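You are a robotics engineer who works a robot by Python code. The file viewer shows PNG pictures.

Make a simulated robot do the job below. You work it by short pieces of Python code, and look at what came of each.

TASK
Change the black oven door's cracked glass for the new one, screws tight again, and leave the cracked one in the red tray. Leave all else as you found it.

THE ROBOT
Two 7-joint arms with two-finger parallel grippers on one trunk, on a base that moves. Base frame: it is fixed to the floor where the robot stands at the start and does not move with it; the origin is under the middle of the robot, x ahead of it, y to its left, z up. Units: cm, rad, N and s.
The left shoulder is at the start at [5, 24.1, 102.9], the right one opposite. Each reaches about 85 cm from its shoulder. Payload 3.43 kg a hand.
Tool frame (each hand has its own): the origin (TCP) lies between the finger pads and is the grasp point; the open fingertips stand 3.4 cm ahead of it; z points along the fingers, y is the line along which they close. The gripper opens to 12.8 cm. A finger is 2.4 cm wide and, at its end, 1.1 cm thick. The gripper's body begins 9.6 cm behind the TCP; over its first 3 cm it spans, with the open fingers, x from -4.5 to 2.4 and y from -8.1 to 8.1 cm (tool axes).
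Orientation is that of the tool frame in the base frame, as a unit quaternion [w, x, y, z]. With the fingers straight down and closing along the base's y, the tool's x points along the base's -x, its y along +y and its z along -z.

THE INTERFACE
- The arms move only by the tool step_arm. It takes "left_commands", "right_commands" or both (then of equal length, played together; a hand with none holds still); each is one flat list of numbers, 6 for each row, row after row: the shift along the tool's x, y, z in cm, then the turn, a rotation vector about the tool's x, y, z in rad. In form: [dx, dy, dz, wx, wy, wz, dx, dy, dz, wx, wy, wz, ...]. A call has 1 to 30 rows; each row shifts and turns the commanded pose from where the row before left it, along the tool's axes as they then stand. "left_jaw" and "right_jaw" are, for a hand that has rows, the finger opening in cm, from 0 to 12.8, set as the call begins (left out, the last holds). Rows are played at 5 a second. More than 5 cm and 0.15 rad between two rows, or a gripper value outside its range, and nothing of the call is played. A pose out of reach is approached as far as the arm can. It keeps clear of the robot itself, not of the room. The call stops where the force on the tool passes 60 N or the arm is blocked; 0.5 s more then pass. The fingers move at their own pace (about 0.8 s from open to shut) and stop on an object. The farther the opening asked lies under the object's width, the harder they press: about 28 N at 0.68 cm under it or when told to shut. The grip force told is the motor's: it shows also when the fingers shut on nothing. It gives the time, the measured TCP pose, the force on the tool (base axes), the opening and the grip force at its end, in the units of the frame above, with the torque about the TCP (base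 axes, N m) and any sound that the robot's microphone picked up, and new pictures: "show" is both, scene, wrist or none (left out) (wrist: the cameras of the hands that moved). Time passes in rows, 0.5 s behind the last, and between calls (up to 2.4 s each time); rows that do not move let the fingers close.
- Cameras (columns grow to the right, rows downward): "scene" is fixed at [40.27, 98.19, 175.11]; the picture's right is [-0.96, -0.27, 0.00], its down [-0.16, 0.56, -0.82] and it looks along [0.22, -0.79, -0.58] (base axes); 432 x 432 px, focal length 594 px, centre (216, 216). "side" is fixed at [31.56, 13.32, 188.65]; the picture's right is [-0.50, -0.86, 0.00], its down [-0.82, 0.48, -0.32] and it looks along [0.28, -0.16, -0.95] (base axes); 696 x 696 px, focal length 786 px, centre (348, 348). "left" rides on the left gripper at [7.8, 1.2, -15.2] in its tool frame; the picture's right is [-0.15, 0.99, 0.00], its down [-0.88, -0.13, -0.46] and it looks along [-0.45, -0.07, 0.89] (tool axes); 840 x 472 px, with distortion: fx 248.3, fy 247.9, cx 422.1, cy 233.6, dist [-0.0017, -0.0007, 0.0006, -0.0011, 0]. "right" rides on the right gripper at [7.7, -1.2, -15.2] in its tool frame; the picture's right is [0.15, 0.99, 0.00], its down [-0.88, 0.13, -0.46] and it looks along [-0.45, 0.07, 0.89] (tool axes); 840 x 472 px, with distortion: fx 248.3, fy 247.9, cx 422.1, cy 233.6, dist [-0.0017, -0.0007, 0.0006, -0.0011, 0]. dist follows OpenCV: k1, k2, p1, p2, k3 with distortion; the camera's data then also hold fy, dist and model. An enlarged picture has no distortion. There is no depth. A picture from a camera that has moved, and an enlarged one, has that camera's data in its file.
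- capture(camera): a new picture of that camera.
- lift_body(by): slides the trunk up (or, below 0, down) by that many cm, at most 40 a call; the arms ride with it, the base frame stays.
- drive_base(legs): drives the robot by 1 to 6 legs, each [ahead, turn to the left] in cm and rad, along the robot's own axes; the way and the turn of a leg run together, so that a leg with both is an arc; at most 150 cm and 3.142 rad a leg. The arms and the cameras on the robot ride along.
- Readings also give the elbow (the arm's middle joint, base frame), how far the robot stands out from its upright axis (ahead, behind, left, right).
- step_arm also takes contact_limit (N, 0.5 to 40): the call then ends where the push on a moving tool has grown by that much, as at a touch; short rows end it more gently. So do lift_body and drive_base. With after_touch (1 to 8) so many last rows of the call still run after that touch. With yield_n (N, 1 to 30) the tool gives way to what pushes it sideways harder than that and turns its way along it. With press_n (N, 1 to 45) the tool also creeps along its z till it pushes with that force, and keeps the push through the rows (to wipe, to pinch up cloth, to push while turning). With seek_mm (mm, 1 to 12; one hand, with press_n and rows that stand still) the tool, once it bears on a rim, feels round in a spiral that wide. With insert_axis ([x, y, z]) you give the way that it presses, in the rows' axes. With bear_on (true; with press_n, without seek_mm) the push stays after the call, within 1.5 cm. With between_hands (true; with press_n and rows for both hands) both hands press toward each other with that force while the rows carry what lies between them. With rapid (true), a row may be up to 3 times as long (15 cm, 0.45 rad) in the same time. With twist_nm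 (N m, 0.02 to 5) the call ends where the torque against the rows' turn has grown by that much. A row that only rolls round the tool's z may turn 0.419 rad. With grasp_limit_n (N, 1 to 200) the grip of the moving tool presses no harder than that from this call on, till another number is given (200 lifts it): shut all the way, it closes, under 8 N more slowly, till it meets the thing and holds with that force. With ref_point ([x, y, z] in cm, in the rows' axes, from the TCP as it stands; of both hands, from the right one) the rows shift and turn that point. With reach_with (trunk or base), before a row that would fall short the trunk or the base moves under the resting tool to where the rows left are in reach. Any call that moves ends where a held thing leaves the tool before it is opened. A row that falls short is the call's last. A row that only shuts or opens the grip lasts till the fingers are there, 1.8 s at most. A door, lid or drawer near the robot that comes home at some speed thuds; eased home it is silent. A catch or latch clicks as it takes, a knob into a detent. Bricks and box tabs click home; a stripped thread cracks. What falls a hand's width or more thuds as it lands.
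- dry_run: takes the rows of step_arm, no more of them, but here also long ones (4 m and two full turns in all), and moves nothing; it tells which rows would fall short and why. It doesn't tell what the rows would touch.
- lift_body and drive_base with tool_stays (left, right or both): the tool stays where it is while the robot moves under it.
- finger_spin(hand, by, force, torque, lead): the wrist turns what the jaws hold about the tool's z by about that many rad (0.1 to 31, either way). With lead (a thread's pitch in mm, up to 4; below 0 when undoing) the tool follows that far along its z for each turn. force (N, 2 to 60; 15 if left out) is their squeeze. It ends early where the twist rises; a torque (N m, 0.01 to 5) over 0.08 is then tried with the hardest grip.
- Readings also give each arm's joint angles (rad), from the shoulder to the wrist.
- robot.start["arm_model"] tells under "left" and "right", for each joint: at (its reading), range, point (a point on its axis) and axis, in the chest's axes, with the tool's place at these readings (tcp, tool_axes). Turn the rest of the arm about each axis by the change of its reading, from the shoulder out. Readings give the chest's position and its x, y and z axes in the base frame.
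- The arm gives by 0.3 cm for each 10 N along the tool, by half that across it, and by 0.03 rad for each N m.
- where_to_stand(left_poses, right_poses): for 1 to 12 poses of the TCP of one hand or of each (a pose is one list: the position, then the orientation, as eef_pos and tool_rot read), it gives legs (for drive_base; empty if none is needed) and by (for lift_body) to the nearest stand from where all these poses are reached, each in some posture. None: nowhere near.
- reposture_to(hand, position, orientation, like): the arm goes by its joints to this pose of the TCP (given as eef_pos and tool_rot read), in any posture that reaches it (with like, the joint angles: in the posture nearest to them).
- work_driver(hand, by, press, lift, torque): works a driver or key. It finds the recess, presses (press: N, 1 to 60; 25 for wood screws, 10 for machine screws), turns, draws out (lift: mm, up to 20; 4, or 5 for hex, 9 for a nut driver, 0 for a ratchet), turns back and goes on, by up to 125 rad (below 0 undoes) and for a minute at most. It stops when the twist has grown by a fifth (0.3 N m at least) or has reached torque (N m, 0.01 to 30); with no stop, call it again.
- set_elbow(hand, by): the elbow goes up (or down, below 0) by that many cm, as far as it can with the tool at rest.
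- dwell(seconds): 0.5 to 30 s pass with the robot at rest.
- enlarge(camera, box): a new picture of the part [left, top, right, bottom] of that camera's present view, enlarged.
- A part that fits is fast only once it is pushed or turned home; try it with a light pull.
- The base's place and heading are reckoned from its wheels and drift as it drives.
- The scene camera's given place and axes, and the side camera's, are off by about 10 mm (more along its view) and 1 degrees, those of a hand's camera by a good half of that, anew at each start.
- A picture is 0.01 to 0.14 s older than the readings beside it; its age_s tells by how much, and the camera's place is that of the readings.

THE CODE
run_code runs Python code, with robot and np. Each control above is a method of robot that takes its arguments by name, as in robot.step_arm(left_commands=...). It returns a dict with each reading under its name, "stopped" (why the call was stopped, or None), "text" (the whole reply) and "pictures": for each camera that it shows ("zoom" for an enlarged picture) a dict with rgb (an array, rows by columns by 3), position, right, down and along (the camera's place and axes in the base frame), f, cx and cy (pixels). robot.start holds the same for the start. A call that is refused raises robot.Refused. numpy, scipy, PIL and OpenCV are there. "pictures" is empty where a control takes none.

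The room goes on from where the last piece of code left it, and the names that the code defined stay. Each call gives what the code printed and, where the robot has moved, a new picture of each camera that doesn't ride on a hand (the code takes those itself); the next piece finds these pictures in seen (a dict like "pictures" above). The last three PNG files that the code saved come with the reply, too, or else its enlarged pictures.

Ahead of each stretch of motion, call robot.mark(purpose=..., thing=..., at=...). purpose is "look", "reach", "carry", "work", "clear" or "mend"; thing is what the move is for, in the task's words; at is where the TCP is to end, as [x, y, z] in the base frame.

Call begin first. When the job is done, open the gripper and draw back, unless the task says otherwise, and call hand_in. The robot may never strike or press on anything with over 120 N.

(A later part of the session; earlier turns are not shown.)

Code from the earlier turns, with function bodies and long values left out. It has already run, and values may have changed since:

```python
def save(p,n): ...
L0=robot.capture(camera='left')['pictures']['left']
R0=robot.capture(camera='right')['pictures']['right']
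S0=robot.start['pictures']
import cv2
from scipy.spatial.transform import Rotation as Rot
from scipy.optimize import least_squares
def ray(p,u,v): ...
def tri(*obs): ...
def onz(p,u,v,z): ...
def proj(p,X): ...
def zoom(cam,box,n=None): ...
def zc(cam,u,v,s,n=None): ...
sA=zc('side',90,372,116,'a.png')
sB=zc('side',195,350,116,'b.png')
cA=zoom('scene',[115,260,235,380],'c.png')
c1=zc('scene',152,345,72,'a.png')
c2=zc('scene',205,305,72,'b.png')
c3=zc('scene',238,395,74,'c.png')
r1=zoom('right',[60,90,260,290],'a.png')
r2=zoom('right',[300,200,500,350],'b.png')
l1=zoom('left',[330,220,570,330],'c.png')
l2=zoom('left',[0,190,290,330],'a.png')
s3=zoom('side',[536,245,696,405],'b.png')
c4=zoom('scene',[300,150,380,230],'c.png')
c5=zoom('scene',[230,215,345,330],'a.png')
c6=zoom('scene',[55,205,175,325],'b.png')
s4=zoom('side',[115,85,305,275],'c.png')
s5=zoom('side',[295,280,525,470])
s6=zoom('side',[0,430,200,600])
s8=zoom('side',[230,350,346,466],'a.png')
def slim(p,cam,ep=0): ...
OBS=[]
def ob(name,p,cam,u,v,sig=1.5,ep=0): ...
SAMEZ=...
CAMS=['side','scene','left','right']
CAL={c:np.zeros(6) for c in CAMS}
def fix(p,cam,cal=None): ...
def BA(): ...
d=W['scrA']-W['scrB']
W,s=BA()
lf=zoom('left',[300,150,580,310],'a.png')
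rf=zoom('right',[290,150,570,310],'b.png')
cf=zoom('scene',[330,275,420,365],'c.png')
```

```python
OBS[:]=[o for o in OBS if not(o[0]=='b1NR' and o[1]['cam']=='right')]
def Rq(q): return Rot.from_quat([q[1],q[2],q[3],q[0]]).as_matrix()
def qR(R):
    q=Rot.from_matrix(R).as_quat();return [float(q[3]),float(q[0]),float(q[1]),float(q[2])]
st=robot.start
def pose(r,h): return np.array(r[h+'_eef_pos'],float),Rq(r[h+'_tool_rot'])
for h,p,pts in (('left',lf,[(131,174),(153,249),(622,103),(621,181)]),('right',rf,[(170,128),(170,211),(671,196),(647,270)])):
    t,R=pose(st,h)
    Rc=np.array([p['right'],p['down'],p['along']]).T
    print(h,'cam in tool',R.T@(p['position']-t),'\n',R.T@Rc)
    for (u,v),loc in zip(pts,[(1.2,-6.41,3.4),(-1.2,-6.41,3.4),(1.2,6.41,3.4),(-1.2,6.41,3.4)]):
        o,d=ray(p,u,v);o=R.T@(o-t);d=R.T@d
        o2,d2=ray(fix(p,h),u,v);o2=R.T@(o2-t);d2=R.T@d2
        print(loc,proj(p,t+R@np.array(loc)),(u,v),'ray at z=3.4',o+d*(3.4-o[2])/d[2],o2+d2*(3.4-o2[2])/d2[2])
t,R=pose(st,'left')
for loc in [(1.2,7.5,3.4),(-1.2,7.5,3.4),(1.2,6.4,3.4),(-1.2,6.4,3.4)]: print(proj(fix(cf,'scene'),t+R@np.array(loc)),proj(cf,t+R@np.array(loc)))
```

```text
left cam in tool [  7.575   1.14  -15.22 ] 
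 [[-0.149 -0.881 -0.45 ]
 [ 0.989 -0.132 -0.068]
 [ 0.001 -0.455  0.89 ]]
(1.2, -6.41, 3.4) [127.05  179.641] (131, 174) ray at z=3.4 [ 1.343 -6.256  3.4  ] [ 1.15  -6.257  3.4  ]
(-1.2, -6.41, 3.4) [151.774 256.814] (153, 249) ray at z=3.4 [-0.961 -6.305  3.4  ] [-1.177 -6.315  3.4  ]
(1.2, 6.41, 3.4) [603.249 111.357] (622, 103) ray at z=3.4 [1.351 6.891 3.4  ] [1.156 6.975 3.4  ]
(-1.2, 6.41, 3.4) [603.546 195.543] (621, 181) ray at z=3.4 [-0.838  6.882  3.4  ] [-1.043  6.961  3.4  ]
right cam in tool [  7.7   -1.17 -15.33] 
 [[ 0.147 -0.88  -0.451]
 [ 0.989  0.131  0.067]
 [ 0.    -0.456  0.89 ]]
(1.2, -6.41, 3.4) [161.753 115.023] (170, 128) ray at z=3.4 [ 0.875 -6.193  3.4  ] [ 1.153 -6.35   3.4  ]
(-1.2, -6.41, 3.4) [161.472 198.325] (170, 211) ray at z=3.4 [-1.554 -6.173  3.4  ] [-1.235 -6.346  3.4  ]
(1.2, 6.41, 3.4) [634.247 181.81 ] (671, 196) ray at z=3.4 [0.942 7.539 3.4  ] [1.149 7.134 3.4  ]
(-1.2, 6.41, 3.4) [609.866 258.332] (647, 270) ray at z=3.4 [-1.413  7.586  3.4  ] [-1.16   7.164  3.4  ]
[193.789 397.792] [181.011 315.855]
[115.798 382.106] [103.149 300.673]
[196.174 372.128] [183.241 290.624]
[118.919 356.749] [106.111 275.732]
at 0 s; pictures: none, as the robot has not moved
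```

```python
TIPS=[]
for h,p,pts in (('left',lf,[(131,174),(153,249),(622,103),(621,181)]),('right',rf,[(170,128),(170,211),(671,196),(647,270)])):
    t,R=pose(st,h)
    for (u,v),sg in zip(pts,[(1,-1),(-1,-1),(1,1),(-1,1)]): TIPS.append((slim(p,h),t,R,sg,6.41,u,v))
EXTRA=np.array([1.17,0.0])
def BA():
    global EXTRA
    names=sorted({o[0] for o in OBS})
    X0=np.array([tri(*[(fix(o[1],o[1]['cam']),o[2],o[3]) for o in OBS if o[0]==n])[0] for n in names])
    def res(x):
        cal={c:x[6*i:6*i+6] for i,c in enumerate(CAMS)};ex=x[24:26];X=dict(zip(names,x[26:].reshape(-1,3)));r=[]
        for n,p,u,v,s in OBS: r+=list((proj(fix(p,p['cam'],cal),X[n])-[u,v])/s)
        for p,t,R,sg,hw,u,v in TIPS: r+=list((proj(fix(p,p['cam'],cal),t+R@np.array([sg[0]*ex[0],sg[1]*(hw+ex[1]),3.4]))-[u,v])/6)
        r+=[(ex[0]-1.17)/.1,ex[1]/.2]
        for c in CAMS:
            k=1 if c in('side','scene') else .55
            r+=list(cal[c][:3]/(.012*k))+list(cal[c][3:]/(np.array([.7,.7,1.2])*k))
        for g in SAMEZ:
            for n in g[1:]: r.append((X[n][2]-X[g[0]][2])/.03)
        return np.array(r)
    s=least_squares(res,np.r_[np.concatenate([CAL[c] for c in CAMS]),EXTRA,X0.ravel()],loss='soft_l1')
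    for i,c in enumerate(CAMS): CAL[c]=s.x[6*i:6*i+6]
    EXTRA=s.x[24:26]
    return dict(zip(names,s.x[26:].reshape(-1,3))),s
W,s=BA()
for c in CAMS: print(c,np.degrees(CAL[c][:3]),CAL[c][3:])
print(EXTRA,s.fun[2*len(OBS):2*len(OBS)+16]*6)
d=W['scrA']-W['scrB'];TH=np.arctan2(d[1],d[0])-np.pi/2;print(np.linalg.norm(d),np.degrees(TH))
def Rz(a): return Rot.from_rotvec([0,0,a]).as_matrix()
TB=Rz(TH)
for n,X in W.items(): print(n,X,TB.T@X)
SIDE=fix(S0['side'],'side');SCENE=fix(S0['scene'],'scene')
zt=W['b1NL'][2]-0.4
for n,(u,v) in {'edge1':(0,579),'edge2':(490,491),'card L':(333,277),'card R':(633,231),'back1':(0,137),'back2':(300,99)}.items(): print(n,TB.T@onz(SIDE,u,v,zt))
print('card top L',TB.T@tri((SIDE,306,59),(SCENE,158,146))[0],'card top R',TB.T@tri((SIDE,672,6),(SCENE,259,86))[0])
AM=st['arm_model']
def fk(h,q,full=False):
    m=AM[h];R=np.eye(3);t=np.zeros(3);pts=[];axs=[]
    for i in range(7):
        a=np.array(m['axis'][i]);a=a/np.linalg.norm(a);p=np.array(m['point'][i])
        pts.append(R@p+t);axs.append(R@a)
        Ri=cv2.Rodrigues(a*(q[i]-m['at'][i]))[0]
        t=t+R@(p-Ri@p);R=R@Ri
    T=R@np.array(m['tcp'])+t;RT=R@np.array(m['tool_axes']).T
    return (T,RT,np.array(pts),np.array(axs)) if full else (T,RT)
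for h in AM:
    p=np.array(AM[h]['point']);print(np.linalg.norm(p[3]-p[1]),np.linalg.norm(p[5]-p[3]))
```

```text
side [-0.016 -0.266 -0.709] [-0.113 -0.588  2.055]
scene [ 0.855 -0.64  -0.025] [ 0.402 -1.228 -0.703]
left [-0.112 -0.445 -0.05 ] [-0.088  0.179  0.2  ]
right [ 0.048 -0.778  0.321] [-0.316 -0.371  0.637]
[1.143 0.154] [-1.684 -0.435  0.181 -1.08  -0.174 -0.452  0.365  3.334  0.379  0.808  0.624 -1.073 -1.096 -0.791 -2.094  0.195]
18.43645665204269 -19.37992299751468
b1NL [51.447  6.013 88.435] [46.537 22.745 88.435]
b1NR [ 43.049 -17.546  88.438] [46.433 -2.267 88.438]
b2FL [ 54.138 -39.534  88.432] [ 64.189 -19.329  88.432]
doorNR [56.42   7.474 93.609] [50.743 25.772 93.609]
fA_far [77.157 30.803 95.457] [62.564 54.661 95.457]
fA_near [71.743 32.714 95.459] [56.822 54.667 95.459]
fB_far [69.248  8.348 95.455] [62.554 30.854 95.455]
fB_near [63.823 10.265 95.456] [56.801 30.862 95.456]
gFL [ 51.565 -40.42   90.004] [ 62.056 -21.018  90.004]
gFR [ 47.86  -55.292  90.009] [ 63.496 -36.277  90.009]
gNL [ 46.284 -39.083  90.   ] [ 56.63 -21.51  90.  ]
gNR [ 42.607 -53.757  90.006] [ 58.031 -36.573  90.006]
pinA [74.174 30.945 95.843] [59.703 53.805 95.843]
pinB [66.847 10.118 95.843] [59.702 31.726 95.843]
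scrA [73.566 29.224 95.859] [59.7   51.98  95.859]
scrB [67.448 11.832 95.861] [59.7   33.543 95.861]
sdHole [53.872 26.358 91.048] [42.073 42.741 91.048]
sdTip [60.612 44.261 88.327] [42.491 61.866 88.327]
sockF [ 53.087 -19.058  89.559] [56.403 -0.362 89.559]
sockN [ 48.377 -17.365  89.561] [51.398 -0.329 89.561]
trayFL [102.239   9.596  90.942] [93.262 42.978 90.942]
trayFR [ 95.435 -10.777  90.94 ] [93.603 21.502 90.94 ]
trayNL [89.572 13.803 90.941] [79.916 42.744 90.941]
trayNR [82.921 -6.56  90.94 ] [80.399 21.327 90.94 ]
edge1 [37.559 63.68  88.035]
edge2 [37.59   3.009 88.035]
card L [69.668 17.455 88.035]
card R [ 69.281 -24.93   88.035]
back1 [99.97  61.524 88.035]
back2 [98.829 17.465 88.035]
card top L [ 84.461  17.456 114.52 ] card top R [ 84.318 -24.569 114.584]
31.0542460864855 30.068445254119812
31.06517664524057 30.06659441972104
at 0 s; pictures: none, as the robot has not moved
```

```python
a=zoom('right',[300,0,640,190],'a.png'); b=zoom('left',[60,0,460,225],'b.png'); c=zoom('side',[346,400,696,696],'c.png')
RC=fix(R0,'right');LC=fix(L0,'left')
print('wheel1',tri((RC,398,70),(LC,292,72)),'wheel2',tri((RC,482,85),(LC,374,58)))
print('leg feet',TB.T@onz(LC,476,167,0),TB.T@onz(LC,272,130,0),TB.T@onz(LC,228,120,0),TB.T@onz(LC,570,150,0))
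print('table right corner',TB.T@onz(RC,70,45,88))
```

```text
wheel1 (array([ 13.358, -13.454,  34.963]), array([0.161, 0.161])) wheel2 (array([14.113, 13.277, 38.202]), array([0.089, 0.089]))
leg feet [40.331 65.048  0.   ] [ 42.003 -34.875   0.   ] [ 41.396 -54.804   0.   ] [ 23.595 107.757  -0.   ]
table right corner [ 37.693 -41.603  88.   ]
at 0 s; pictures: a.png, b.png, c.png
```

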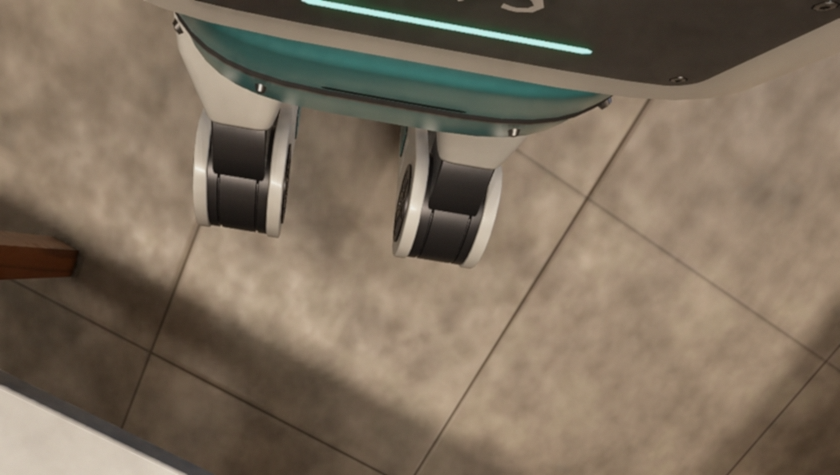

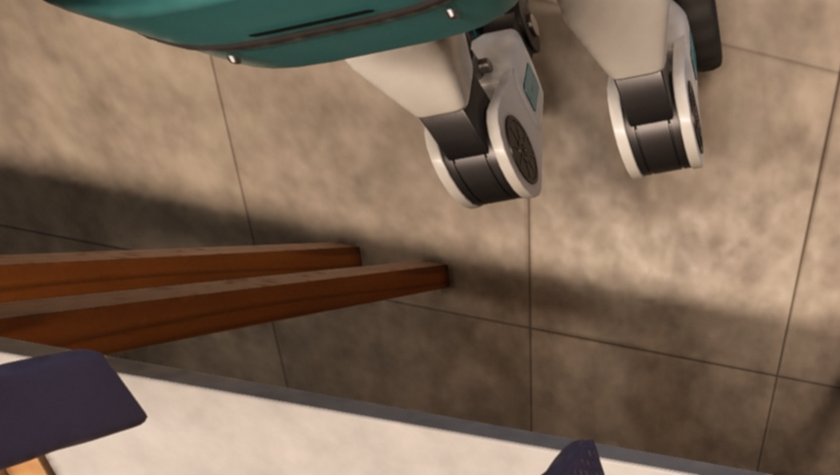

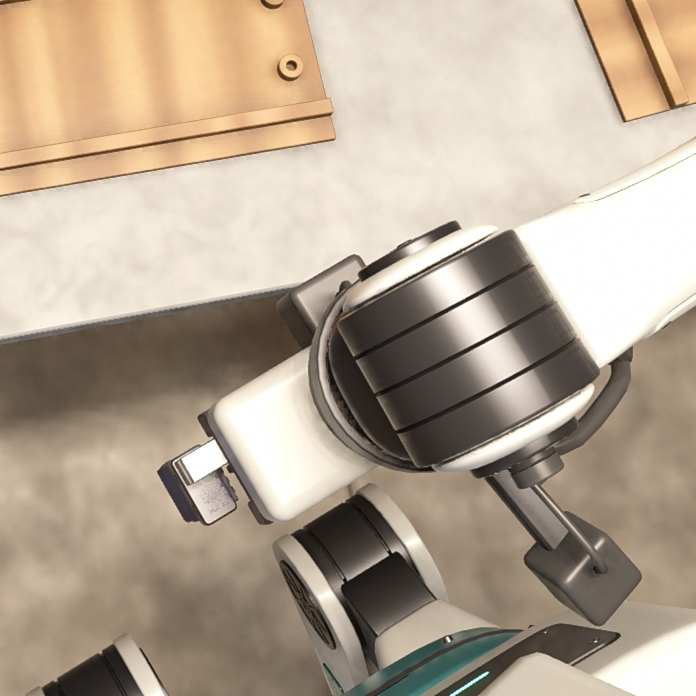

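```python
A_=fix(a,'right');B_=fix(b,'left')
print('belly screws',tri((A_,260,88),(B_,233,59)),tri((A_,513,132),(B_,451,13)))
def ik(h,T,R,q0,iters=60,wq=0.0):
    rg=np.array(AM[h]['range']);lo,hi=rg[:,0]+.04,rg[:,1]-.04;lo[3]=.3
    q=np.clip(np.array(q0,float),lo,hi)
    for i in range(iters):
        t,Rr,p,ax=fk(h,q,True)
        e=np.r_[(T-t)/30,cv2.Rodrigues(R@Rr.T)[0].ravel()]
        if np.linalg.norm(e)<2e-4: break
        J=np.vstack([np.cross(ax,t-p).T/30,ax.T])
        n=np.linalg.norm(e)
        if n>.5: e=e*.5/n
        free=np.ones(7,bool)
        for _ in range(4):
            Jf=J*free;dq=Jf.T@np.linalg.solve(Jf@Jf.T+1e-3*np.eye(6),e)
            bad=((q+dq<lo)&(q<=lo+1e-6))|((q+dq>hi)&(q>=hi-1e-6))
            if not (bad&free).any(): break
            free&=~bad
        q=np.clip(q+dq,lo,hi)
    t,Rr=fk(h,q)
    return q,np.linalg.norm(T-t)+30*np.linalg.norm(cv2.Rodrigues(R@Rr.T)[0])
def margin(h,q):
    rg=np.array(AM[h]['range']);return np.minimum(q-rg[:,0],rg[:,1]-q).min()
def frameZX(z,x):
    z=np.array(z,float);z/=np.linalg.norm(z);x=np.array(x,float);x-=z*(x@z);x/=np.linalg.norm(x);return np.array([x,np.cross(z,x),z]).T
def down(ang): return frameZX([0,0,-1],[np.cos(ang),np.sin(ang),0])   # ang: heading of tool x (camera side)
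def to_chest(T,R,stand):
    u0,v0,ph,zc_=stand;M=Rz(ph).T
    return M@(np.array(T,float)-[u0,v0,zc_]),M@R
qR0=np.array(st['right_joint angles']);qL0=np.array(st['left_joint angles'])
qL1=np.array([2.29,.21,1.27,1.45,.845,2.0,0])
D=np.radians
tests={'scrA':([59.7,52,99],'right'),'scrA hi':([59.7,52,106],'right'),'mid':([59.7,42.8,98],'right'),'glass':([60,-28.85,93],'right'),'glass hi':([60,-28.85,102],'right'),'sd':([42.3,50,92],'right'),'tray':([86.5,30,92],'right'),'drvA':([59.7,52,114],'left'),'drvB':([59.7,33.5,114],'left')}
for stand in [(22,34,0,118),(22,34,D(15),118),(23,30,D(15),118),(22,34,D(25),118),(22,34,D(15),122)]:
    print(np.array(stand))
    for n,(T,h) in tests.items():
        out=[]
        for ang in (90,180,270):
            Tc,Rc=to_chest(T,down(D(ang)),stand);best=None
            for q7 in (-2,0,2):
                q0=(qR0 if h=='right' else qL1).copy();q0[6]=q7
                q,e=ik(h,Tc,Rc,q0)
                if best is None or e<best[1]-.01: best=(q,e)
            out.append('%d: e%.1f q7 %.2f'%(ang,best[1],best[0][6]))
        print('  ',n,out,best[0].round(2))
```

```text
belly screws (array([13.661, -7.711, 83.019]), array([0.015, 0.015])) (array([13.675,  7.785, 83.015]), array([0.055, 0.055]))
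[ 22  34   0 118]
   scrA ['90: e0.0 q7 -0.13', '180: e0.0 q7 -1.69', '270: e0.9 q7 2.96'] [ 1.97 -0.36 -1.87  1.16 -1.03  1.33  2.96]
   scrA hi ['90: e0.0 q7 -0.17', '180: e0.0 q7 -1.74', '270: e0.1 q7 2.96'] [ 2.02 -0.36 -1.71  1.07 -1.06  1.52  2.96]
   mid ['90: e0.0 q7 -0.14', '180: e0.0 q7 -1.61', '270: e0.0 q7 2.84'] [ 2.26 -0.22 -2.17  1.54 -0.72  1.01  2.84]
   glass ['90: e0.0 q7 -1.77', '180: e0.0 q7 2.94', '270: e0.0 q7 1.37'] [ 1.93  1.5  -2.    1.3  -1.53  1.5   1.37]
   glass hi ['90: e0.0 q7 -1.78', '180: e0.0 q7 2.93', '270: e0.0 q7 1.36'] [ 2.19  1.47 -2.01  1.27 -1.56  1.75  1.36]
   sd ['90: e0.1 q7 0.50', '180: e0.1 q7 -1.07', '270: e0.1 q7 -2.64'] [ 1.42 -0.36 -1.57  1.71 -1.71  1.64 -2.64]
   tray ['90: e2.1 q7 -1.10', '180: e2.1 q7 -2.67', '270: e2.1 q7 2.02'] [ 1.62 -0.2  -2.16  0.3  -0.99  1.42  2.02]
   drvA ['90: e16.8 q7 0.82', '180: e37.1 q7 -2.96', '270: e31.3 q7 2.96'] [ 2.06 -0.36  1.52  1.96  1.13  1.97  2.96]
   drvB ['90: e37.0 q7 2.03', '180: e37.9 q7 -2.96', '270: e37.0 q7 -1.11'] [ 0.29 -0.36 -0.64  2.16  2.82  1.97 -1.11]
[ 22.     34.      0.262 118.   ]
   scrA ['90: e0.0 q7 -0.00', '180: e0.0 q7 -1.46', '270: e0.0 q7 2.88'] [ 2.34 -0.27 -2.33  1.45 -0.49  0.99  2.88]
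   scrA hi ['90: e0.0 q7 -0.06', '180: e0.0 q7 -1.51', '270: e0.0 q7 2.92'] [ 2.38 -0.17 -2.18  1.39 -0.56  1.2   2.92]
   mid ['90: e0.0 q7 0.07', '180: e0.0 q7 -1.40', '270: e0.0 q7 -2.93'] [ 1.64  0.29 -1.53  1.81 -1.49  1.61 -2.93]
   glass ['90: e0.0 q7 -1.84', '180: e0.0 q7 2.85', '270: e0.0 q7 -2.77'] [-0.58  2.37 -1.12  1.42 -2.82 -0.85 -2.77]
   glass hi ['90: e0.0 q7 -1.84', '180: e0.0 q7 2.86', '270: e0.0 q7 1.30'] [ 1.31  1.94 -1.2   1.38 -1.5   1.71  1.3 ]
   sd ['90: e0.0 q7 0.48', '180: e0.0 q7 -0.91', '270: e0.0 q7 -2.42'] [ 1.71 -0.17 -1.73  1.88 -1.5   1.36 -2.42]
   tray ['90: e0.0 q7 -0.80', '180: e0.0 q7 -2.35', '270: e0.0 q7 -0.82'] [ 1.75  0.33 -2.11  0.92  2.01 -1.31 -0.82]
   drvA ['90: e35.1 q7 2.96', '180: e36.8 q7 2.96', '270: e20.7 q7 1.34'] [ 2.21 -0.36  2.53  0.57 -2.35 -1.97  1.34]
   drvB ['90: e37.1 q7 2.02', '180: e42.0 q7 2.96', '270: e37.1 q7 -1.12'] [ 0.28 -0.36 -0.88  2.13  2.82  1.97 -1.12]
[ 23.     30.      0.262 118.   ]
   scrA ['90: e0.0 q7 -0.02', '180: e0.0 q7 -1.49', '270: e0.0 q7 2.91'] [ 2.28 -0.36 -2.29  1.29 -0.5   1.07  2.91]
   scrA hi ['90: e0.0 q7 -0.07', '180: e0.0 q7 -1.53', '270: e0.0 q7 2.93'] [ 2.33 -0.29 -2.16  1.22 -0.54  1.25  2.93]
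   mid ['90: e0.0 q7 0.07', '180: e0.0 q7 -1.38', '270: e0.0 q7 -2.91'] [ 1.66  0.16 -1.56  1.7  -1.48  1.59 -2.91]
   glass ['90: e0.0 q7 -1.71', '180: e0.0 q7 2.96', '270: e0.0 q7 1.39'] [ 0.87  2.05 -1.29  1.61 -1.26  1.21  1.39]
   glass hi ['90: e0.0 q7 -1.72', '180: e0.0 q7 2.96', '270: e0.0 q7 1.38'] [ 0.88  2.11 -1.06  1.58 -1.24  1.47  1.38]
   sd ['90: e0.0 q7 0.60', '180: e0.0 q7 -0.96', '270: e0.0 q7 -2.46'] [ 1.72 -0.29 -1.73  1.72 -1.46  1.35 -2.46]
   tray ['90: e0.0 q7 -0.75', '180: e0.0 q7 -2.30', '270: e0.0 q7 -0.77'] [ 1.74  0.24 -2.09  0.88  2.01 -1.32 -0.77]
   drvA ['90: e19.4 q7 0.97', '180: e36.8 q7 2.89', '270: e19.3 q7 0.97'] [ 2.45 -0.36  2.53  1.13 -2.41 -1.79  0.97]
   drvB ['90: e11.4 q7 -2.96', '180: e40.3 q7 2.96', '270: e37.0 q7 -1.21'] [ 0.27 -0.36 -0.79  2.15  2.82  1.97 -1.21]
[ 22.     34.      0.436 118.   ]
   scrA ['90: e0.0 q7 0.14', '180: e0.0 q7 -1.32', '270: e0.0 q7 -2.85'] [ 1.68  0.22 -1.55  1.65 -1.46  1.61 -2.85]
   scrA hi ['90: e0.0 q7 0.08', '180: e0.0 q7 -1.37', '270: e0.0 q7 -2.87'] [ 1.78  0.21 -1.45  1.58 -1.36  1.72 -2.87]
   mid ['90: e0.0 q7 0.21', '180: e0.0 q7 -1.27', '270: e0.0 q7 -2.80'] [ 1.63  0.51 -1.52  1.98 -1.49  1.62 -2.8 ]
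   glass ['90: e0.0 q7 -1.93', '180: e0.0 q7 -1.34', '270: e0.0 q7 -2.96'] [-0.45  2.26 -1.47  1.41 -2.65 -0.88 -2.96]
   glass hi ['90: e0.0 q7 -1.97', '180: e0.0 q7 2.78', '270: e3.6 q7 1.16'] [-1.11  0.98  1.7   1.41 -1.93  1.97  1.16]
   sd ['90: e0.0 q7 0.64', '180: e0.0 q7 -0.75', '270: e0.0 q7 -2.27'] [ 1.7  -0.02 -1.74  2.   -1.52  1.36 -2.27]
   tray ['90: e0.0 q7 -0.66', '180: e0.0 q7 -2.21', '270: e0.0 q7 -0.72'] [ 1.92  0.61 -2.31  1.22  2.05 -1.2  -0.72]
   drvA ['90: e35.8 q7 1.54', '180: e36.1 q7 2.96', '270: e35.8 q7 -1.60'] [ 0.48 -0.36 -0.53  1.98  2.82  1.97 -1.6 ]
   drvB ['90: e16.1 q7 -2.96', '180: e0.0 q7 -2.04', '270: e38.2 q7 -1.15'] [ 0.24 -0.36 -1.03  2.14  2.82  1.97 -1.15]
[ 22.     34.      0.262 122.   ]
   scrA ['90: e0.0 q7 0.03', '180: e0.0 q7 -1.45', '270: e0.0 q7 2.86'] [ 2.29 -0.33 -2.4   1.46 -0.47  0.89  2.86]
   scrA hi ['90: e0.0 q7 -0.02', '180: e0.0 q7 -1.48', '270: e0.0 q7 2.90'] [ 2.36 -0.22 -2.27  1.43 -0.52  1.08  2.9 ]
   mid ['90: e0.0 q7 0.11', '180: e0.0 q7 -1.38', '270: e0.0 q7 -2.93'] [ 1.59  0.29 -1.6   1.82 -1.56  1.54 -2.93]
   glass ['90: e0.0 q7 -1.84', '180: e0.0 q7 2.85', '270: e0.0 q7 -2.96'] [-0.84  2.37 -1.09  1.4  -2.5  -0.84 -2.96]
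   glass hi ['90: e0.0 q7 -1.84', '180: e0.0 q7 2.84', '270: e0.0 q7 -2.89'] [-0.65  2.49 -1.24  1.41 -2.62 -1.   -2.89]
   sd ['90: e0.0 q7 0.62', '180: e0.0 q7 -0.87', '270: e0.0 q7 -2.41'] [ 1.64 -0.19 -1.82  1.86 -1.58  1.3  -2.41]
   tray ['90: e0.0 q7 -0.81', '180: e0.0 q7 -2.36', '270: e0.0 q7 -0.82'] [ 1.66  0.33 -2.05  0.89  1.93 -1.28 -0.82]
   drvA ['90: e33.1 q7 1.49', '180: e33.2 q7 2.96', '270: e21.9 q7 1.46'] [ 2.03 -0.36  2.53  0.37 -2.36 -1.97  1.46]
   drvB ['90: e33.4 q7 2.02', '180: e38.5 q7 2.96', '270: e33.4 q7 -1.13'] [ 0.24 -0.36 -0.87  2.1   2.82  1.97 -1.13]
at 0 s; pictures: none, as the robot has not moved
```

```python
print('wall/floor pts',[TB.T@onz(LC,u,v,0) for u,v in((810,20),(720,160),(650,255),(600,5))])
print('other table top',TB.T@onz(LC,758,234,75))
qL1=np.array([2.29,.21,-1.27,1.45,-.845,1.9,0])
tests={'scrA':([59.7,52,99],'right'),'scrA hi':([59.7,52,108],'right'),'mid':([59.7,42.8,98],'right'),'glass':([60,-28.85,93],'right'),'board':([54,17,93],'right'),'sock':([51.4,-.3,93],'right'),'sd':([42.3,50,91],'right'),'tray':([86.7,31.5,92],'right'),'drvA':([59.7,52,114],'left'),'drvB':([59.7,33.5,114],'left')}
for stand in [(19,31.5,D(24),118),(19,30,D(24),116)]:
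    print(np.array(stand))
    for n,(T,h) in tests.items():
        Tc,Rc=to_chest(T,down(D(90 if h=='right' else 270)),stand)
        q,e=ik(h,Tc,Rc,qL1);p=fk(h,q,True)[2]
        print('  ',n,Tc,round(e,2),q.round(2),round(np.linalg.norm(p[5]-p[1]),1))
def roll(x,legs):
    x=np.array(x,float);tr=[]
    for L,a in legs:
        for i in range(20):
            x[:2]+=L/20*np.array([np.cos(x[2]+a/40),np.sin(x[2]+a/40)]);x[2]+=a/20;tr.append(x.copy())
    return np.array(tr)
x0=np.r_[(TB.T@[.17,.09,0])[:2],-.001-TH];goal=np.array([19,30.5,D(24)])
def legs_(p): return [[0,p[0]],[p[1],0],[24,goal[2]-x0[2]-p[0]]]
sol=least_squares(lambda p:roll(x0,legs_(p))[-1,:2]-goal[:2],[1,15]);LEGS=legs_(sol.x);print(LEGS,sol.fun)
tr=roll(x0,LEGS)
for c in [(6,-22),(14,-8),(11,-13),(19,-18)]: print(c,max(x[0]+c[0]*np.cos(x[2])-c[1]*np.sin(x[2]) for x in tr))
```

```text
wall/floor pts [array([-41.631, 179.537,   0.   ]), array([ 13.597, 183.105,   0.   ]), array([ 70.476, 182.117,   0.   ]), array([-29.251,  94.703,   0.   ])]
other table top [ 29.623 116.077  75.   ]
[ 19.     31.5     0.419 118.   ]
   scrA [ 45.519   2.174 -19.   ] 0.0 [ 1.81  0.12 -1.74  1.44 -1.31  1.47  0.13] 48.5
   scrA hi [ 45.519   2.174 -10.   ] 0.0 [ 1.95  0.11 -1.64  1.35 -1.2   1.62  0.08] 50.2
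   mid [ 41.777  -6.231 -20.   ] 0.0 [ 1.81  0.42 -1.74  1.8  -1.37  1.46  0.2 ] 41.0
   glass [ 12.909 -71.809 -25.   ] 0.0 [ 1.28  2.11 -1.54  1.45 -1.39  1.37 -1.84] 48.4
   board [ 26.076 -27.482 -25.   ] 2.66 [ 1.5   1.36 -1.56  2.47 -1.59  1.56 -0.03] 23.8
   sock [ 16.665 -42.229 -25.   ] 2.43 [ 1.67  2.2  -1.7   2.47 -1.61  1.6  -0.88] 23.8
   sd [ 28.81    7.424 -27.   ] 0.0 [ 1.86 -0.08 -1.9   1.86 -1.38  1.16  0.7 ] 39.7
   tray [ 61.847 -27.536 -26.   ] 0.01 [ 1.57  0.49 -1.66  0.87 -1.51  1.5  -0.77] 57.0
   drvA [45.519  2.174 -4.   ] 0.0 [ 1.92  0.2  -1.43  1.35 -1.27  1.84 -0.77] 50.1
   drvB [ 37.995 -14.727  -4.   ] 0.0 [ 2.03 -0.27 -1.46  1.06 -1.18  1.76 -0.59] 54.6
[ 19.     30.      0.419 116.   ]
   scrA [ 46.13    3.544 -17.   ] 0.0 [ 1.84  0.07 -1.72  1.36 -1.28  1.51  0.1 ] 50.0
   scrA hi [46.13   3.544 -8.   ] 0.0 [ 1.97  0.05 -1.63  1.24 -1.18  1.66  0.05] 52.0
   mid [ 42.388  -4.861 -18.   ] 0.01 [ 1.84  0.37 -1.71  1.74 -1.33  1.49  0.19] 42.4
   glass [ 13.519 -70.438 -23.   ] 0.01 [ 1.38  2.14 -1.5   1.51 -1.46  1.48 -1.78] 47.1
   board [ 26.687 -26.112 -23.   ] 2.22 [ 1.58  1.29 -1.55  2.47 -1.52  1.6   0.03] 23.8
   sock [ 17.275 -40.859 -23.   ] 3.34 [ 1.68  2.14 -1.61  2.47 -1.52  1.66 -0.81] 23.8
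   sd [ 29.42    8.794 -25.   ] 0.0 [ 1.89 -0.1  -1.86  1.8  -1.32  1.2   0.66] 41.0
   tray [ 62.457 -26.166 -24.   ] 0.01 [ 1.6   0.44 -1.66  0.82 -1.5   1.53 -0.77] 57.5
   drvA [46.13   3.544 -2.   ] 0.0 [ 1.95  0.22 -1.41  1.31 -1.26  1.89 -0.82] 50.8
   drvB [ 38.605 -13.357  -2.   ] 0.0 [ 2.05 -0.24 -1.43  1.05 -1.17  1.81 -0.61] 54.8
[[0, np.float64(0.9565101531325039)], [np.float64(13.30699310307011), 0], [24, np.float64(-0.8748745977434648)]] [-0. -0.]
(6, -22) 33.429478893248806
(14, -8) 35.04352955132841
(11, -13) 34.33657639377961
(19, -18) 43.67862327029942
at 0 s; pictures: none, as the robot has not moved
```

```python
def Ry(a): return Rot.from_rotvec([0,a,0]).as_matrix()
def Rx(a): return Rot.from_rotvec([a,0,0]).as_matrix()
tests={'scrA':([59.7,52,99],down(D(90)),'right'),'scrA hi':([59.7,52,108],down(D(90)),'right'),'mid':([59.7,42.8,98],down(D(90)),'right'),'glass':([60,-28.85,93],down(D(95)),'right'),
'board':([55.5,17,93],down(0),'right'),'board2':([55.5,7,93],down(D(180)),'right'),'sock':([51.4,-.3,93],down(D(90)),'right'),'sd':([42.3,50,91],down(D(90)),'right'),'tray':([86.3,31,92],Ry(D(-7))@down(D(90)),'right'),'tray hi':([85,31,99],Ry(D(-7))@down(D(90)),'right'),'drvA':([59.7,52,114],down(D(270)),'left'),'drvB':([59.7,33.5,114],down(D(270)),'left'),'drvB hi':([59.7,33.5,118],down(D(270)),'left')}
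for stand in [(18.5,34,D(14),116),(18.5,33,D(14),114)]:
    print(np.array(stand))
    for n,(T,R,h) in tests.items():
        Tc,Rc=to_chest(T,R,stand)
        q,e=ik(h,Tc,Rc,qL1);p=fk(h,q,True)[2]
        print('  ',n,Tc,round(e,2),q.round(2),round(np.linalg.norm(p[5]-p[1]),1))
goal=np.array([18.5,33.5,D(14)])
sol=least_squares(lambda p:roll(x0,legs_(p))[-1,:2]-goal[:2],[1,15]);LEGS=legs_(sol.x);print(LEGS,sol.fun)
tr=roll(x0,LEGS)
for c in [(6,-22),(15,-8),(12,-14),(15,0)]: print(c,max(x[0]+c[0]*np.cos(x[2])-c[1]*np.sin(x[2]) for x in tr))
```

```text
[ 18.5    34.      0.244 116.   ]
   scrA [ 44.331   7.498 -17.   ] 0.01 [ 1.84 -0.04 -1.7   1.31 -1.28  1.51 -0.01] 50.9
   scrA hi [44.331  7.498 -8.   ] 0.0 [ 1.97 -0.06 -1.61  1.19 -1.18  1.67 -0.07] 52.8
   mid [ 42.105  -1.429 -18.   ] 0.0 [ 1.83  0.27 -1.69  1.67 -1.33  1.49  0.05] 43.8
   glass [ 25.062 -71.023 -23.   ] 0.0 [ 1.58  1.8  -1.55  1.3  -1.58  1.59 -1.92] 51.0
   board [ 31.788 -25.446 -23.   ] 0.0 [ 1.98  1.17 -1.99  2.36 -1.49  1.43  1.4 ] 26.8
   board2 [ 29.369 -35.149 -23.   ] 0.0 [ 1.28  1.57 -1.26  2.37 -1.55  1.59 -2.1 ] 26.8
   sock [ 23.625 -41.24  -23.   ] 0.01 [ 1.64  1.92 -1.6   2.42 -1.56  1.61 -0.82] 25.3
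   sd [ 26.964   9.767 -25.   ] 0.0 [ 1.89 -0.15 -1.83  1.83 -1.33  1.2   0.57] 40.4
   tray [ 65.06  -19.313 -24.   ] 0.0 [ 1.6   0.31 -1.67  0.82 -1.58  1.44 -0.81] 57.5
   tray hi [ 63.799 -18.999 -17.   ] 0.0 [ 1.71  0.34 -1.63  0.9  -1.55  1.56 -0.77] 56.7
   drvA [44.331  7.498 -2.   ] 0.0 [ 1.96  0.36 -1.41  1.47 -1.22  1.89 -0.61] 47.9
   drvB [ 39.855 -10.452  -2.   ] 0.0 [ 2.05 -0.15 -1.46  1.13 -1.15  1.8  -0.46] 53.6
   drvB hi [ 39.855 -10.452   2.   ] 0.0 [ 2.11 -0.19 -1.42  1.01 -1.13  1.88 -0.51] 55.4
[ 18.5    33.      0.244 114.   ]
   scrA [ 44.573   8.468 -15.   ] 0.0 [ 1.87 -0.07 -1.68  1.24 -1.25  1.54 -0.03] 52.0
   scrA hi [44.573  8.468 -6.   ] 0.0 [ 2.   -0.11 -1.59  1.09 -1.16  1.71 -0.1 ] 54.2
   mid [ 42.347  -0.458 -16.   ] 0.0 [ 1.86  0.24 -1.67  1.63 -1.3   1.52  0.04] 44.9
   glass [ 25.304 -70.053 -21.   ] 0.0 [ 1.46  1.81 -1.41  1.34 -1.56  1.63 -1.89] 50.3
   board [ 32.03  -24.476 -21.   ] 0.0 [ 2.03  1.13 -1.97  2.35 -1.42  1.45  1.42] 27.2
   board2 [ 29.611 -34.179 -21.   ] 0.0 [ 1.31  1.53 -1.2   2.37 -1.5   1.66 -2.06] 26.7
   sock [ 23.867 -40.27  -21.   ] 0.0 [ 1.68  1.88 -1.55  2.43 -1.5   1.68 -0.77] 25.0
   sd [ 27.206  10.737 -23.   ] 0.0 [ 1.92 -0.16 -1.79  1.79 -1.28  1.23  0.54] 41.3
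   tray [ 65.302 -18.343 -22.   ] 0.0 [ 1.63  0.27 -1.66  0.79 -1.56  1.47 -0.81] 57.9
   tray hi [ 64.041 -18.028 -15.   ] 0.0 [ 1.74  0.3  -1.62  0.84 -1.53  1.59 -0.78] 57.3
   drvA [44.573  8.468  0.   ] 0.01 [ 1.99  0.36 -1.39  1.43 -1.21  1.93 -0.65] 48.7
   drvB [40.097 -9.482  0.   ] 0.0 [ 2.07 -0.13 -1.44  1.11 -1.14  1.84 -0.48] 54.0
   drvB hi [40.097 -9.482  4.   ] 0.0 [ 2.14 -0.18 -1.4   0.97 -1.12  1.92 -0.54] 55.9
[[0, np.float64(1.0613462383350971)], [np.float64(16.995554643768795), 0], [24, np.float64(-1.154243608145491)]] [ 0. -0.]
(6, -22) 29.6440560608487
(15, -8) 34.98981105893732
(12, -14) 33.53045525370734
(15, 0) 33.05443589413997
at 0 s; pictures: none, as the robot has not moved
```

```python
def brief(r,hs=('left','right')):
    print('t',r.get('t'),'stopped:',r.get('stopped'))
    for h in hs:
        if h+'_eef_pos' in r:
            t,R=pose(r,h);print(' ',h,'bench',TB.T@t,'z',TB.T@R[:,2],'x',TB.T@R[:,0],'F',r[h+'_ft_force'],'M',r[h+'_moment'],'w',r[h+'_width'],'g',r[h+'_grip_force'],'q',r[h+'_joint angles'])
robot.mark(purpose='reach',thing='screwdriver',at=[float(x) for x in TB@np.array([42.3,50,91])])
r=robot.lift_body(by=12);print(r['text'])
r=robot.drive_base(legs=[[float(a),float(b)] for a,b in LEGS]);print(r['text']);brief(r)
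x=r['robot x, y, heading'];print(TB.T@[x[0],x[1],0],np.degrees(x[2]-TH))
LAST=r
```

```text
t: 2.0
left_eef_pos: [36.3, 25.1, 123.7]
left_tool_rot: [0.0, -0.002, 1.0, 0.0]
left_ft_force: [-0.3, -0.4, -0.3]
left_moment: [0.03, 0.0, 0.02]
left_width: 12.82
left_grip_force: 0.1
left_joint angles: [-0.267, 2.471, 0.833, 1.618, 2.48, -1.801, 0.677]
left_elbow: [12.95, 42.28, 138.83]
right_eef_pos: [30.42, -2.24, 125.85]
right_tool_rot: [0.0, 0.0, 1.0, 0.0]
right_ft_force: [-0.3, -0.4, 0.3]
right_moment: [0.01, 0.01, 0.01]
right_width: 12.81
right_grip_force: 0.2
right_joint angles: [2.293, 0.211, -1.274, 1.454, -0.845, 2.009, -1.618]
right_elbow: [27.63, -28.52, 135.44]
trunk travel left (down, up): [-32.0, 8.1]
robot x, y, heading: [0.17, 0.09, -0.001]
stands out: [41.0, 28.0, 49.7, 35.3]
chest position: [0.12, -0.04, 114.86]
chest axes: [[1.0, 0.0, -0.0002], [0.0, 1.0, 0.0], [0.0002, 0.0, 1.0]]
t: 9.4
left_eef_pos: [66.87, 46.65, 123.67]
left_tool_rot: [0.0, 0.054, 0.999, 0.0]
left_ft_force: [-0.4, -0.1, 0.3]
left_moment: [-0.02, 0.01, 0.0]
left_width: 12.82
left_grip_force: 0.1
left_joint angles: [-0.267, 2.473, 0.833, 1.614, 2.48, -1.803, 0.675]
left_elbow: [45.4, 66.18, 138.62]
right_eef_pos: [57.87, 20.19, 125.88]
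right_tool_rot: [-0.001, 0.055, 0.998, 0.001]
right_ft_force: [0.1, 0.0, 1.1]
right_moment: [0.01, 0.03, -0.02]
right_width: 12.81
right_grip_force: 0.1
right_joint angles: [2.293, 0.211, -1.272, 1.454, -0.845, 2.011, -1.618]
right_elbow: [52.29, -5.7, 135.66]
trunk travel left (down, up): [-31.9, 8.2]
robot x, y, heading: [27.62, 26.02, -0.109]
stands out: [41.0, 28.0, 49.6, 35.3]
chest position: [28.01, 25.76, 114.77]
chest axes: [[0.9938, -0.1115, -0.0001], [0.1115, 0.9938, 0.0001], [0.0001, -0.0001, 1.0]]
t 9.4 stopped: None
  left bench [ 47.601  66.196 123.67 ] z [ 0.  0. -1.] x [-0.974 -0.228  0.   ] F [-0.4, -0.1, 0.3] M [-0.02, 0.01, 0.0] w 12.82 g 0.1 q [-0.267, 2.473, 0.833, 1.614, 2.48, -1.803, 0.675]
  right bench [ 47.891  38.249 125.88 ] z [-0.002  0.001 -1.   ] x [-0.974 -0.226  0.002] F [0.1, 0.0, 1.1] M [0.01, 0.03, -0.02] w 12.81 g 0.1 q [2.293, 0.211, -1.272, 1.454, -0.845, 2.011, -1.618]
[17.421 33.711  0.   ] 13.134683030588707
at 9 s; pictures: scene, side
```

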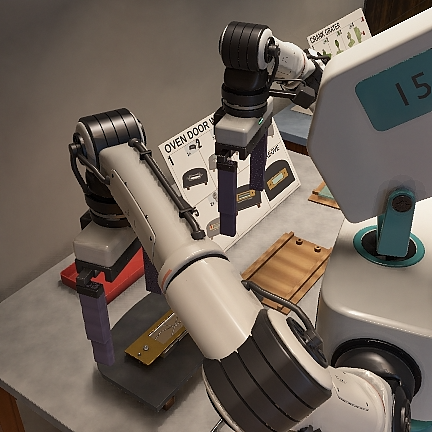

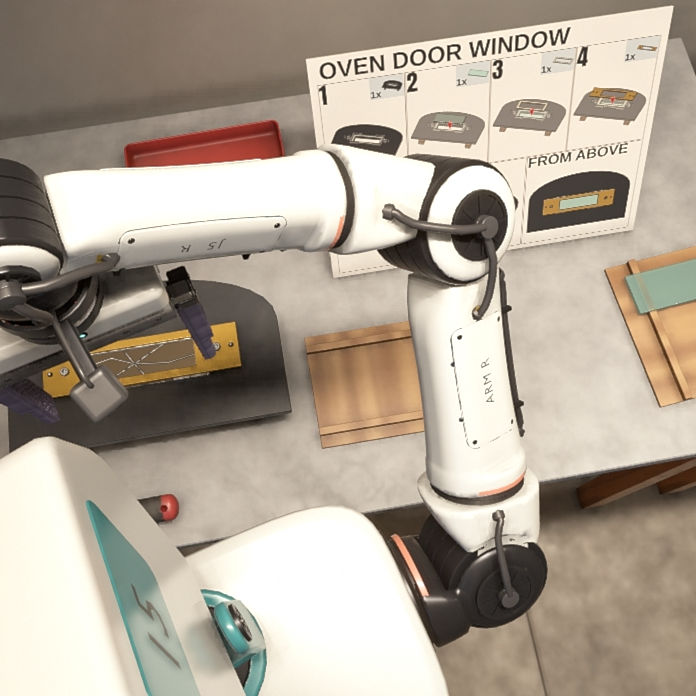

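```python
L1=robot.capture(camera='left')['pictures']['left'];save(L1,'a.png')
R1=robot.capture(camera='right')['pictures']['right'];save(R1,'b.png')
for h,p in (('left',L1),('right',R1)):
    t,R=pose(LAST,h);Rc=np.array([p['right'],p['down'],p['along']]).T
    print(h,'cam in tool',R.T@(p['position']-t),'\n',R.T@Rc)
    for n in('scrA','scrB','sdHole','sdTip','sockN','gFL'): print(n,proj(fix(p,h),W[n]))
```

```text
left cam in tool [  7.705   1.206 -15.27 ] 
 [[-0.148 -0.879 -0.453]
 [ 0.989 -0.131 -0.068]
 [ 0.    -0.458  0.889]]
scrA [343.744 215.637]
scrB [244.078 208.134]
sdHole [290.999 106.503]
sdTip [403.233 118.18 ]
sockN [ 72.349 141.339]
gFL [ -5.792 187.896]
right cam in tool [  7.638  -1.245 -15.316] 
 [[ 0.146 -0.879 -0.454]
 [ 0.989  0.131  0.064]
 [ 0.003 -0.458  0.889]]
scrA [469.689 237.371]
scrB [382.579 206.814]
sdHole [461.957 130.415]
sdTip [543.711 166.892]
sockN [219.684  89.862]
gFL [ 97.797 106.267]
at 9 s; pictures: a.png, b.png
```

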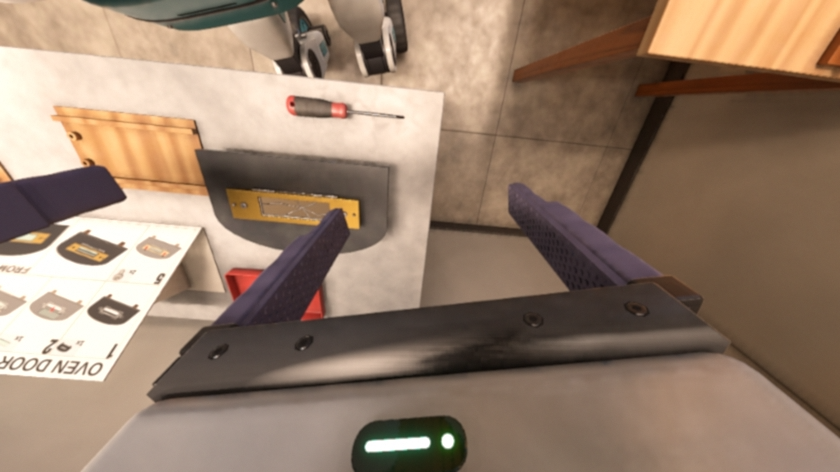

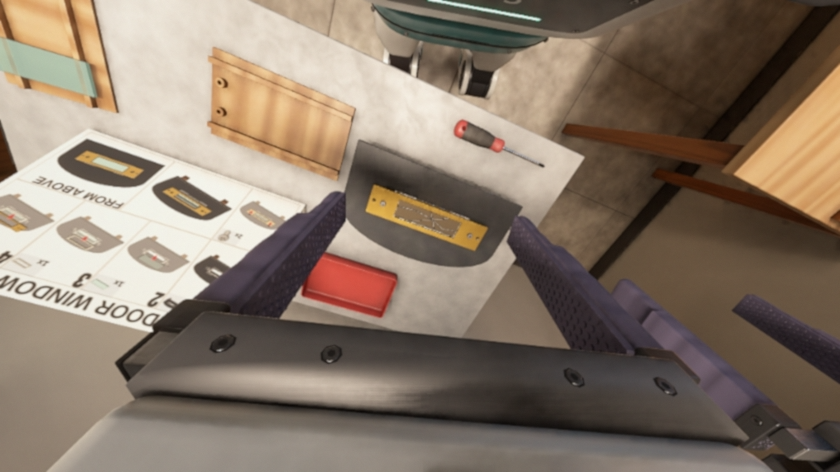

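```python
r3=zoom('right',[355,178,495,257],'a.png'); r4=zoom('right',[430,103,570,182],'b.png'); r5=zoom('right',[0,20,280,178],'c.png')
```

```text
at 9 s; pictures: a.png, b.png, c.png
```

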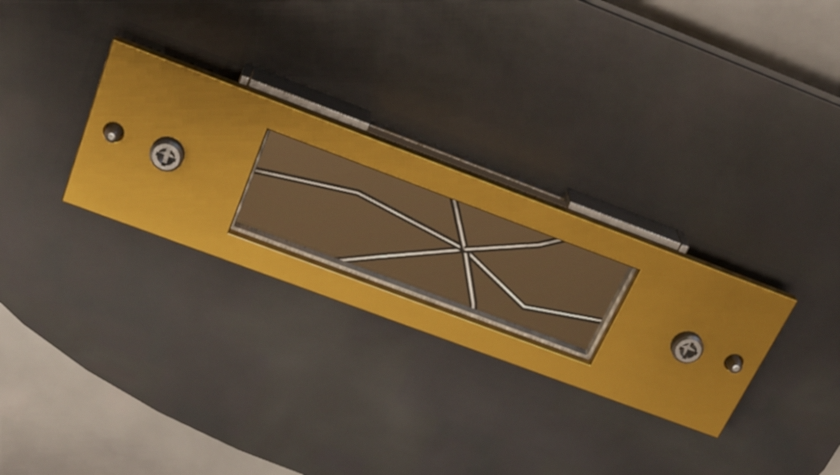

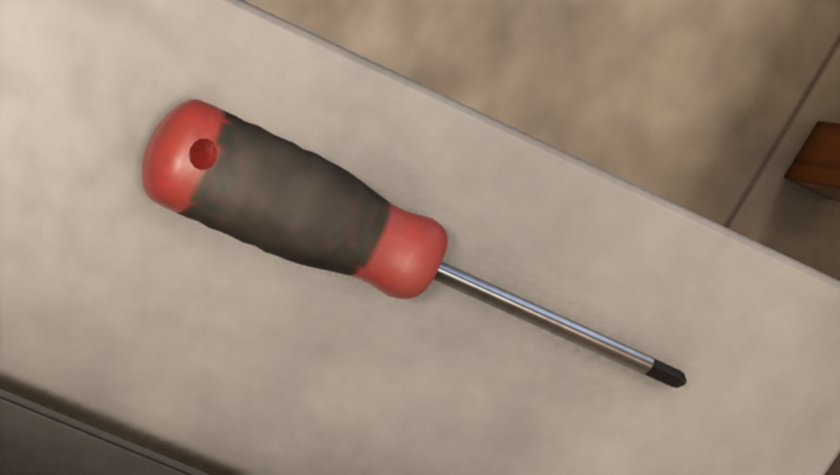

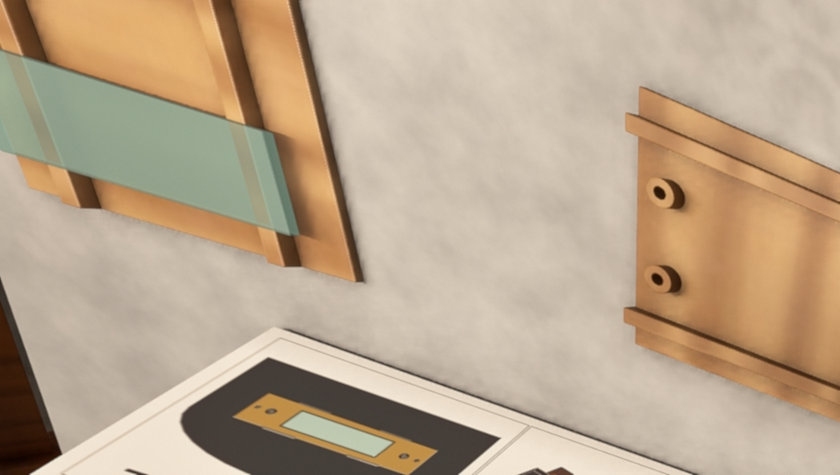

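```python
l3=zoom('left',[222,168,362,247],'a.png'); l4=zoom('left',[275,70,415,149],'b.png'); l5=zoom('left',[40,85,220,187],'c.png')
```

```text
at 9 s; pictures: a.png, b.png, c.png
```

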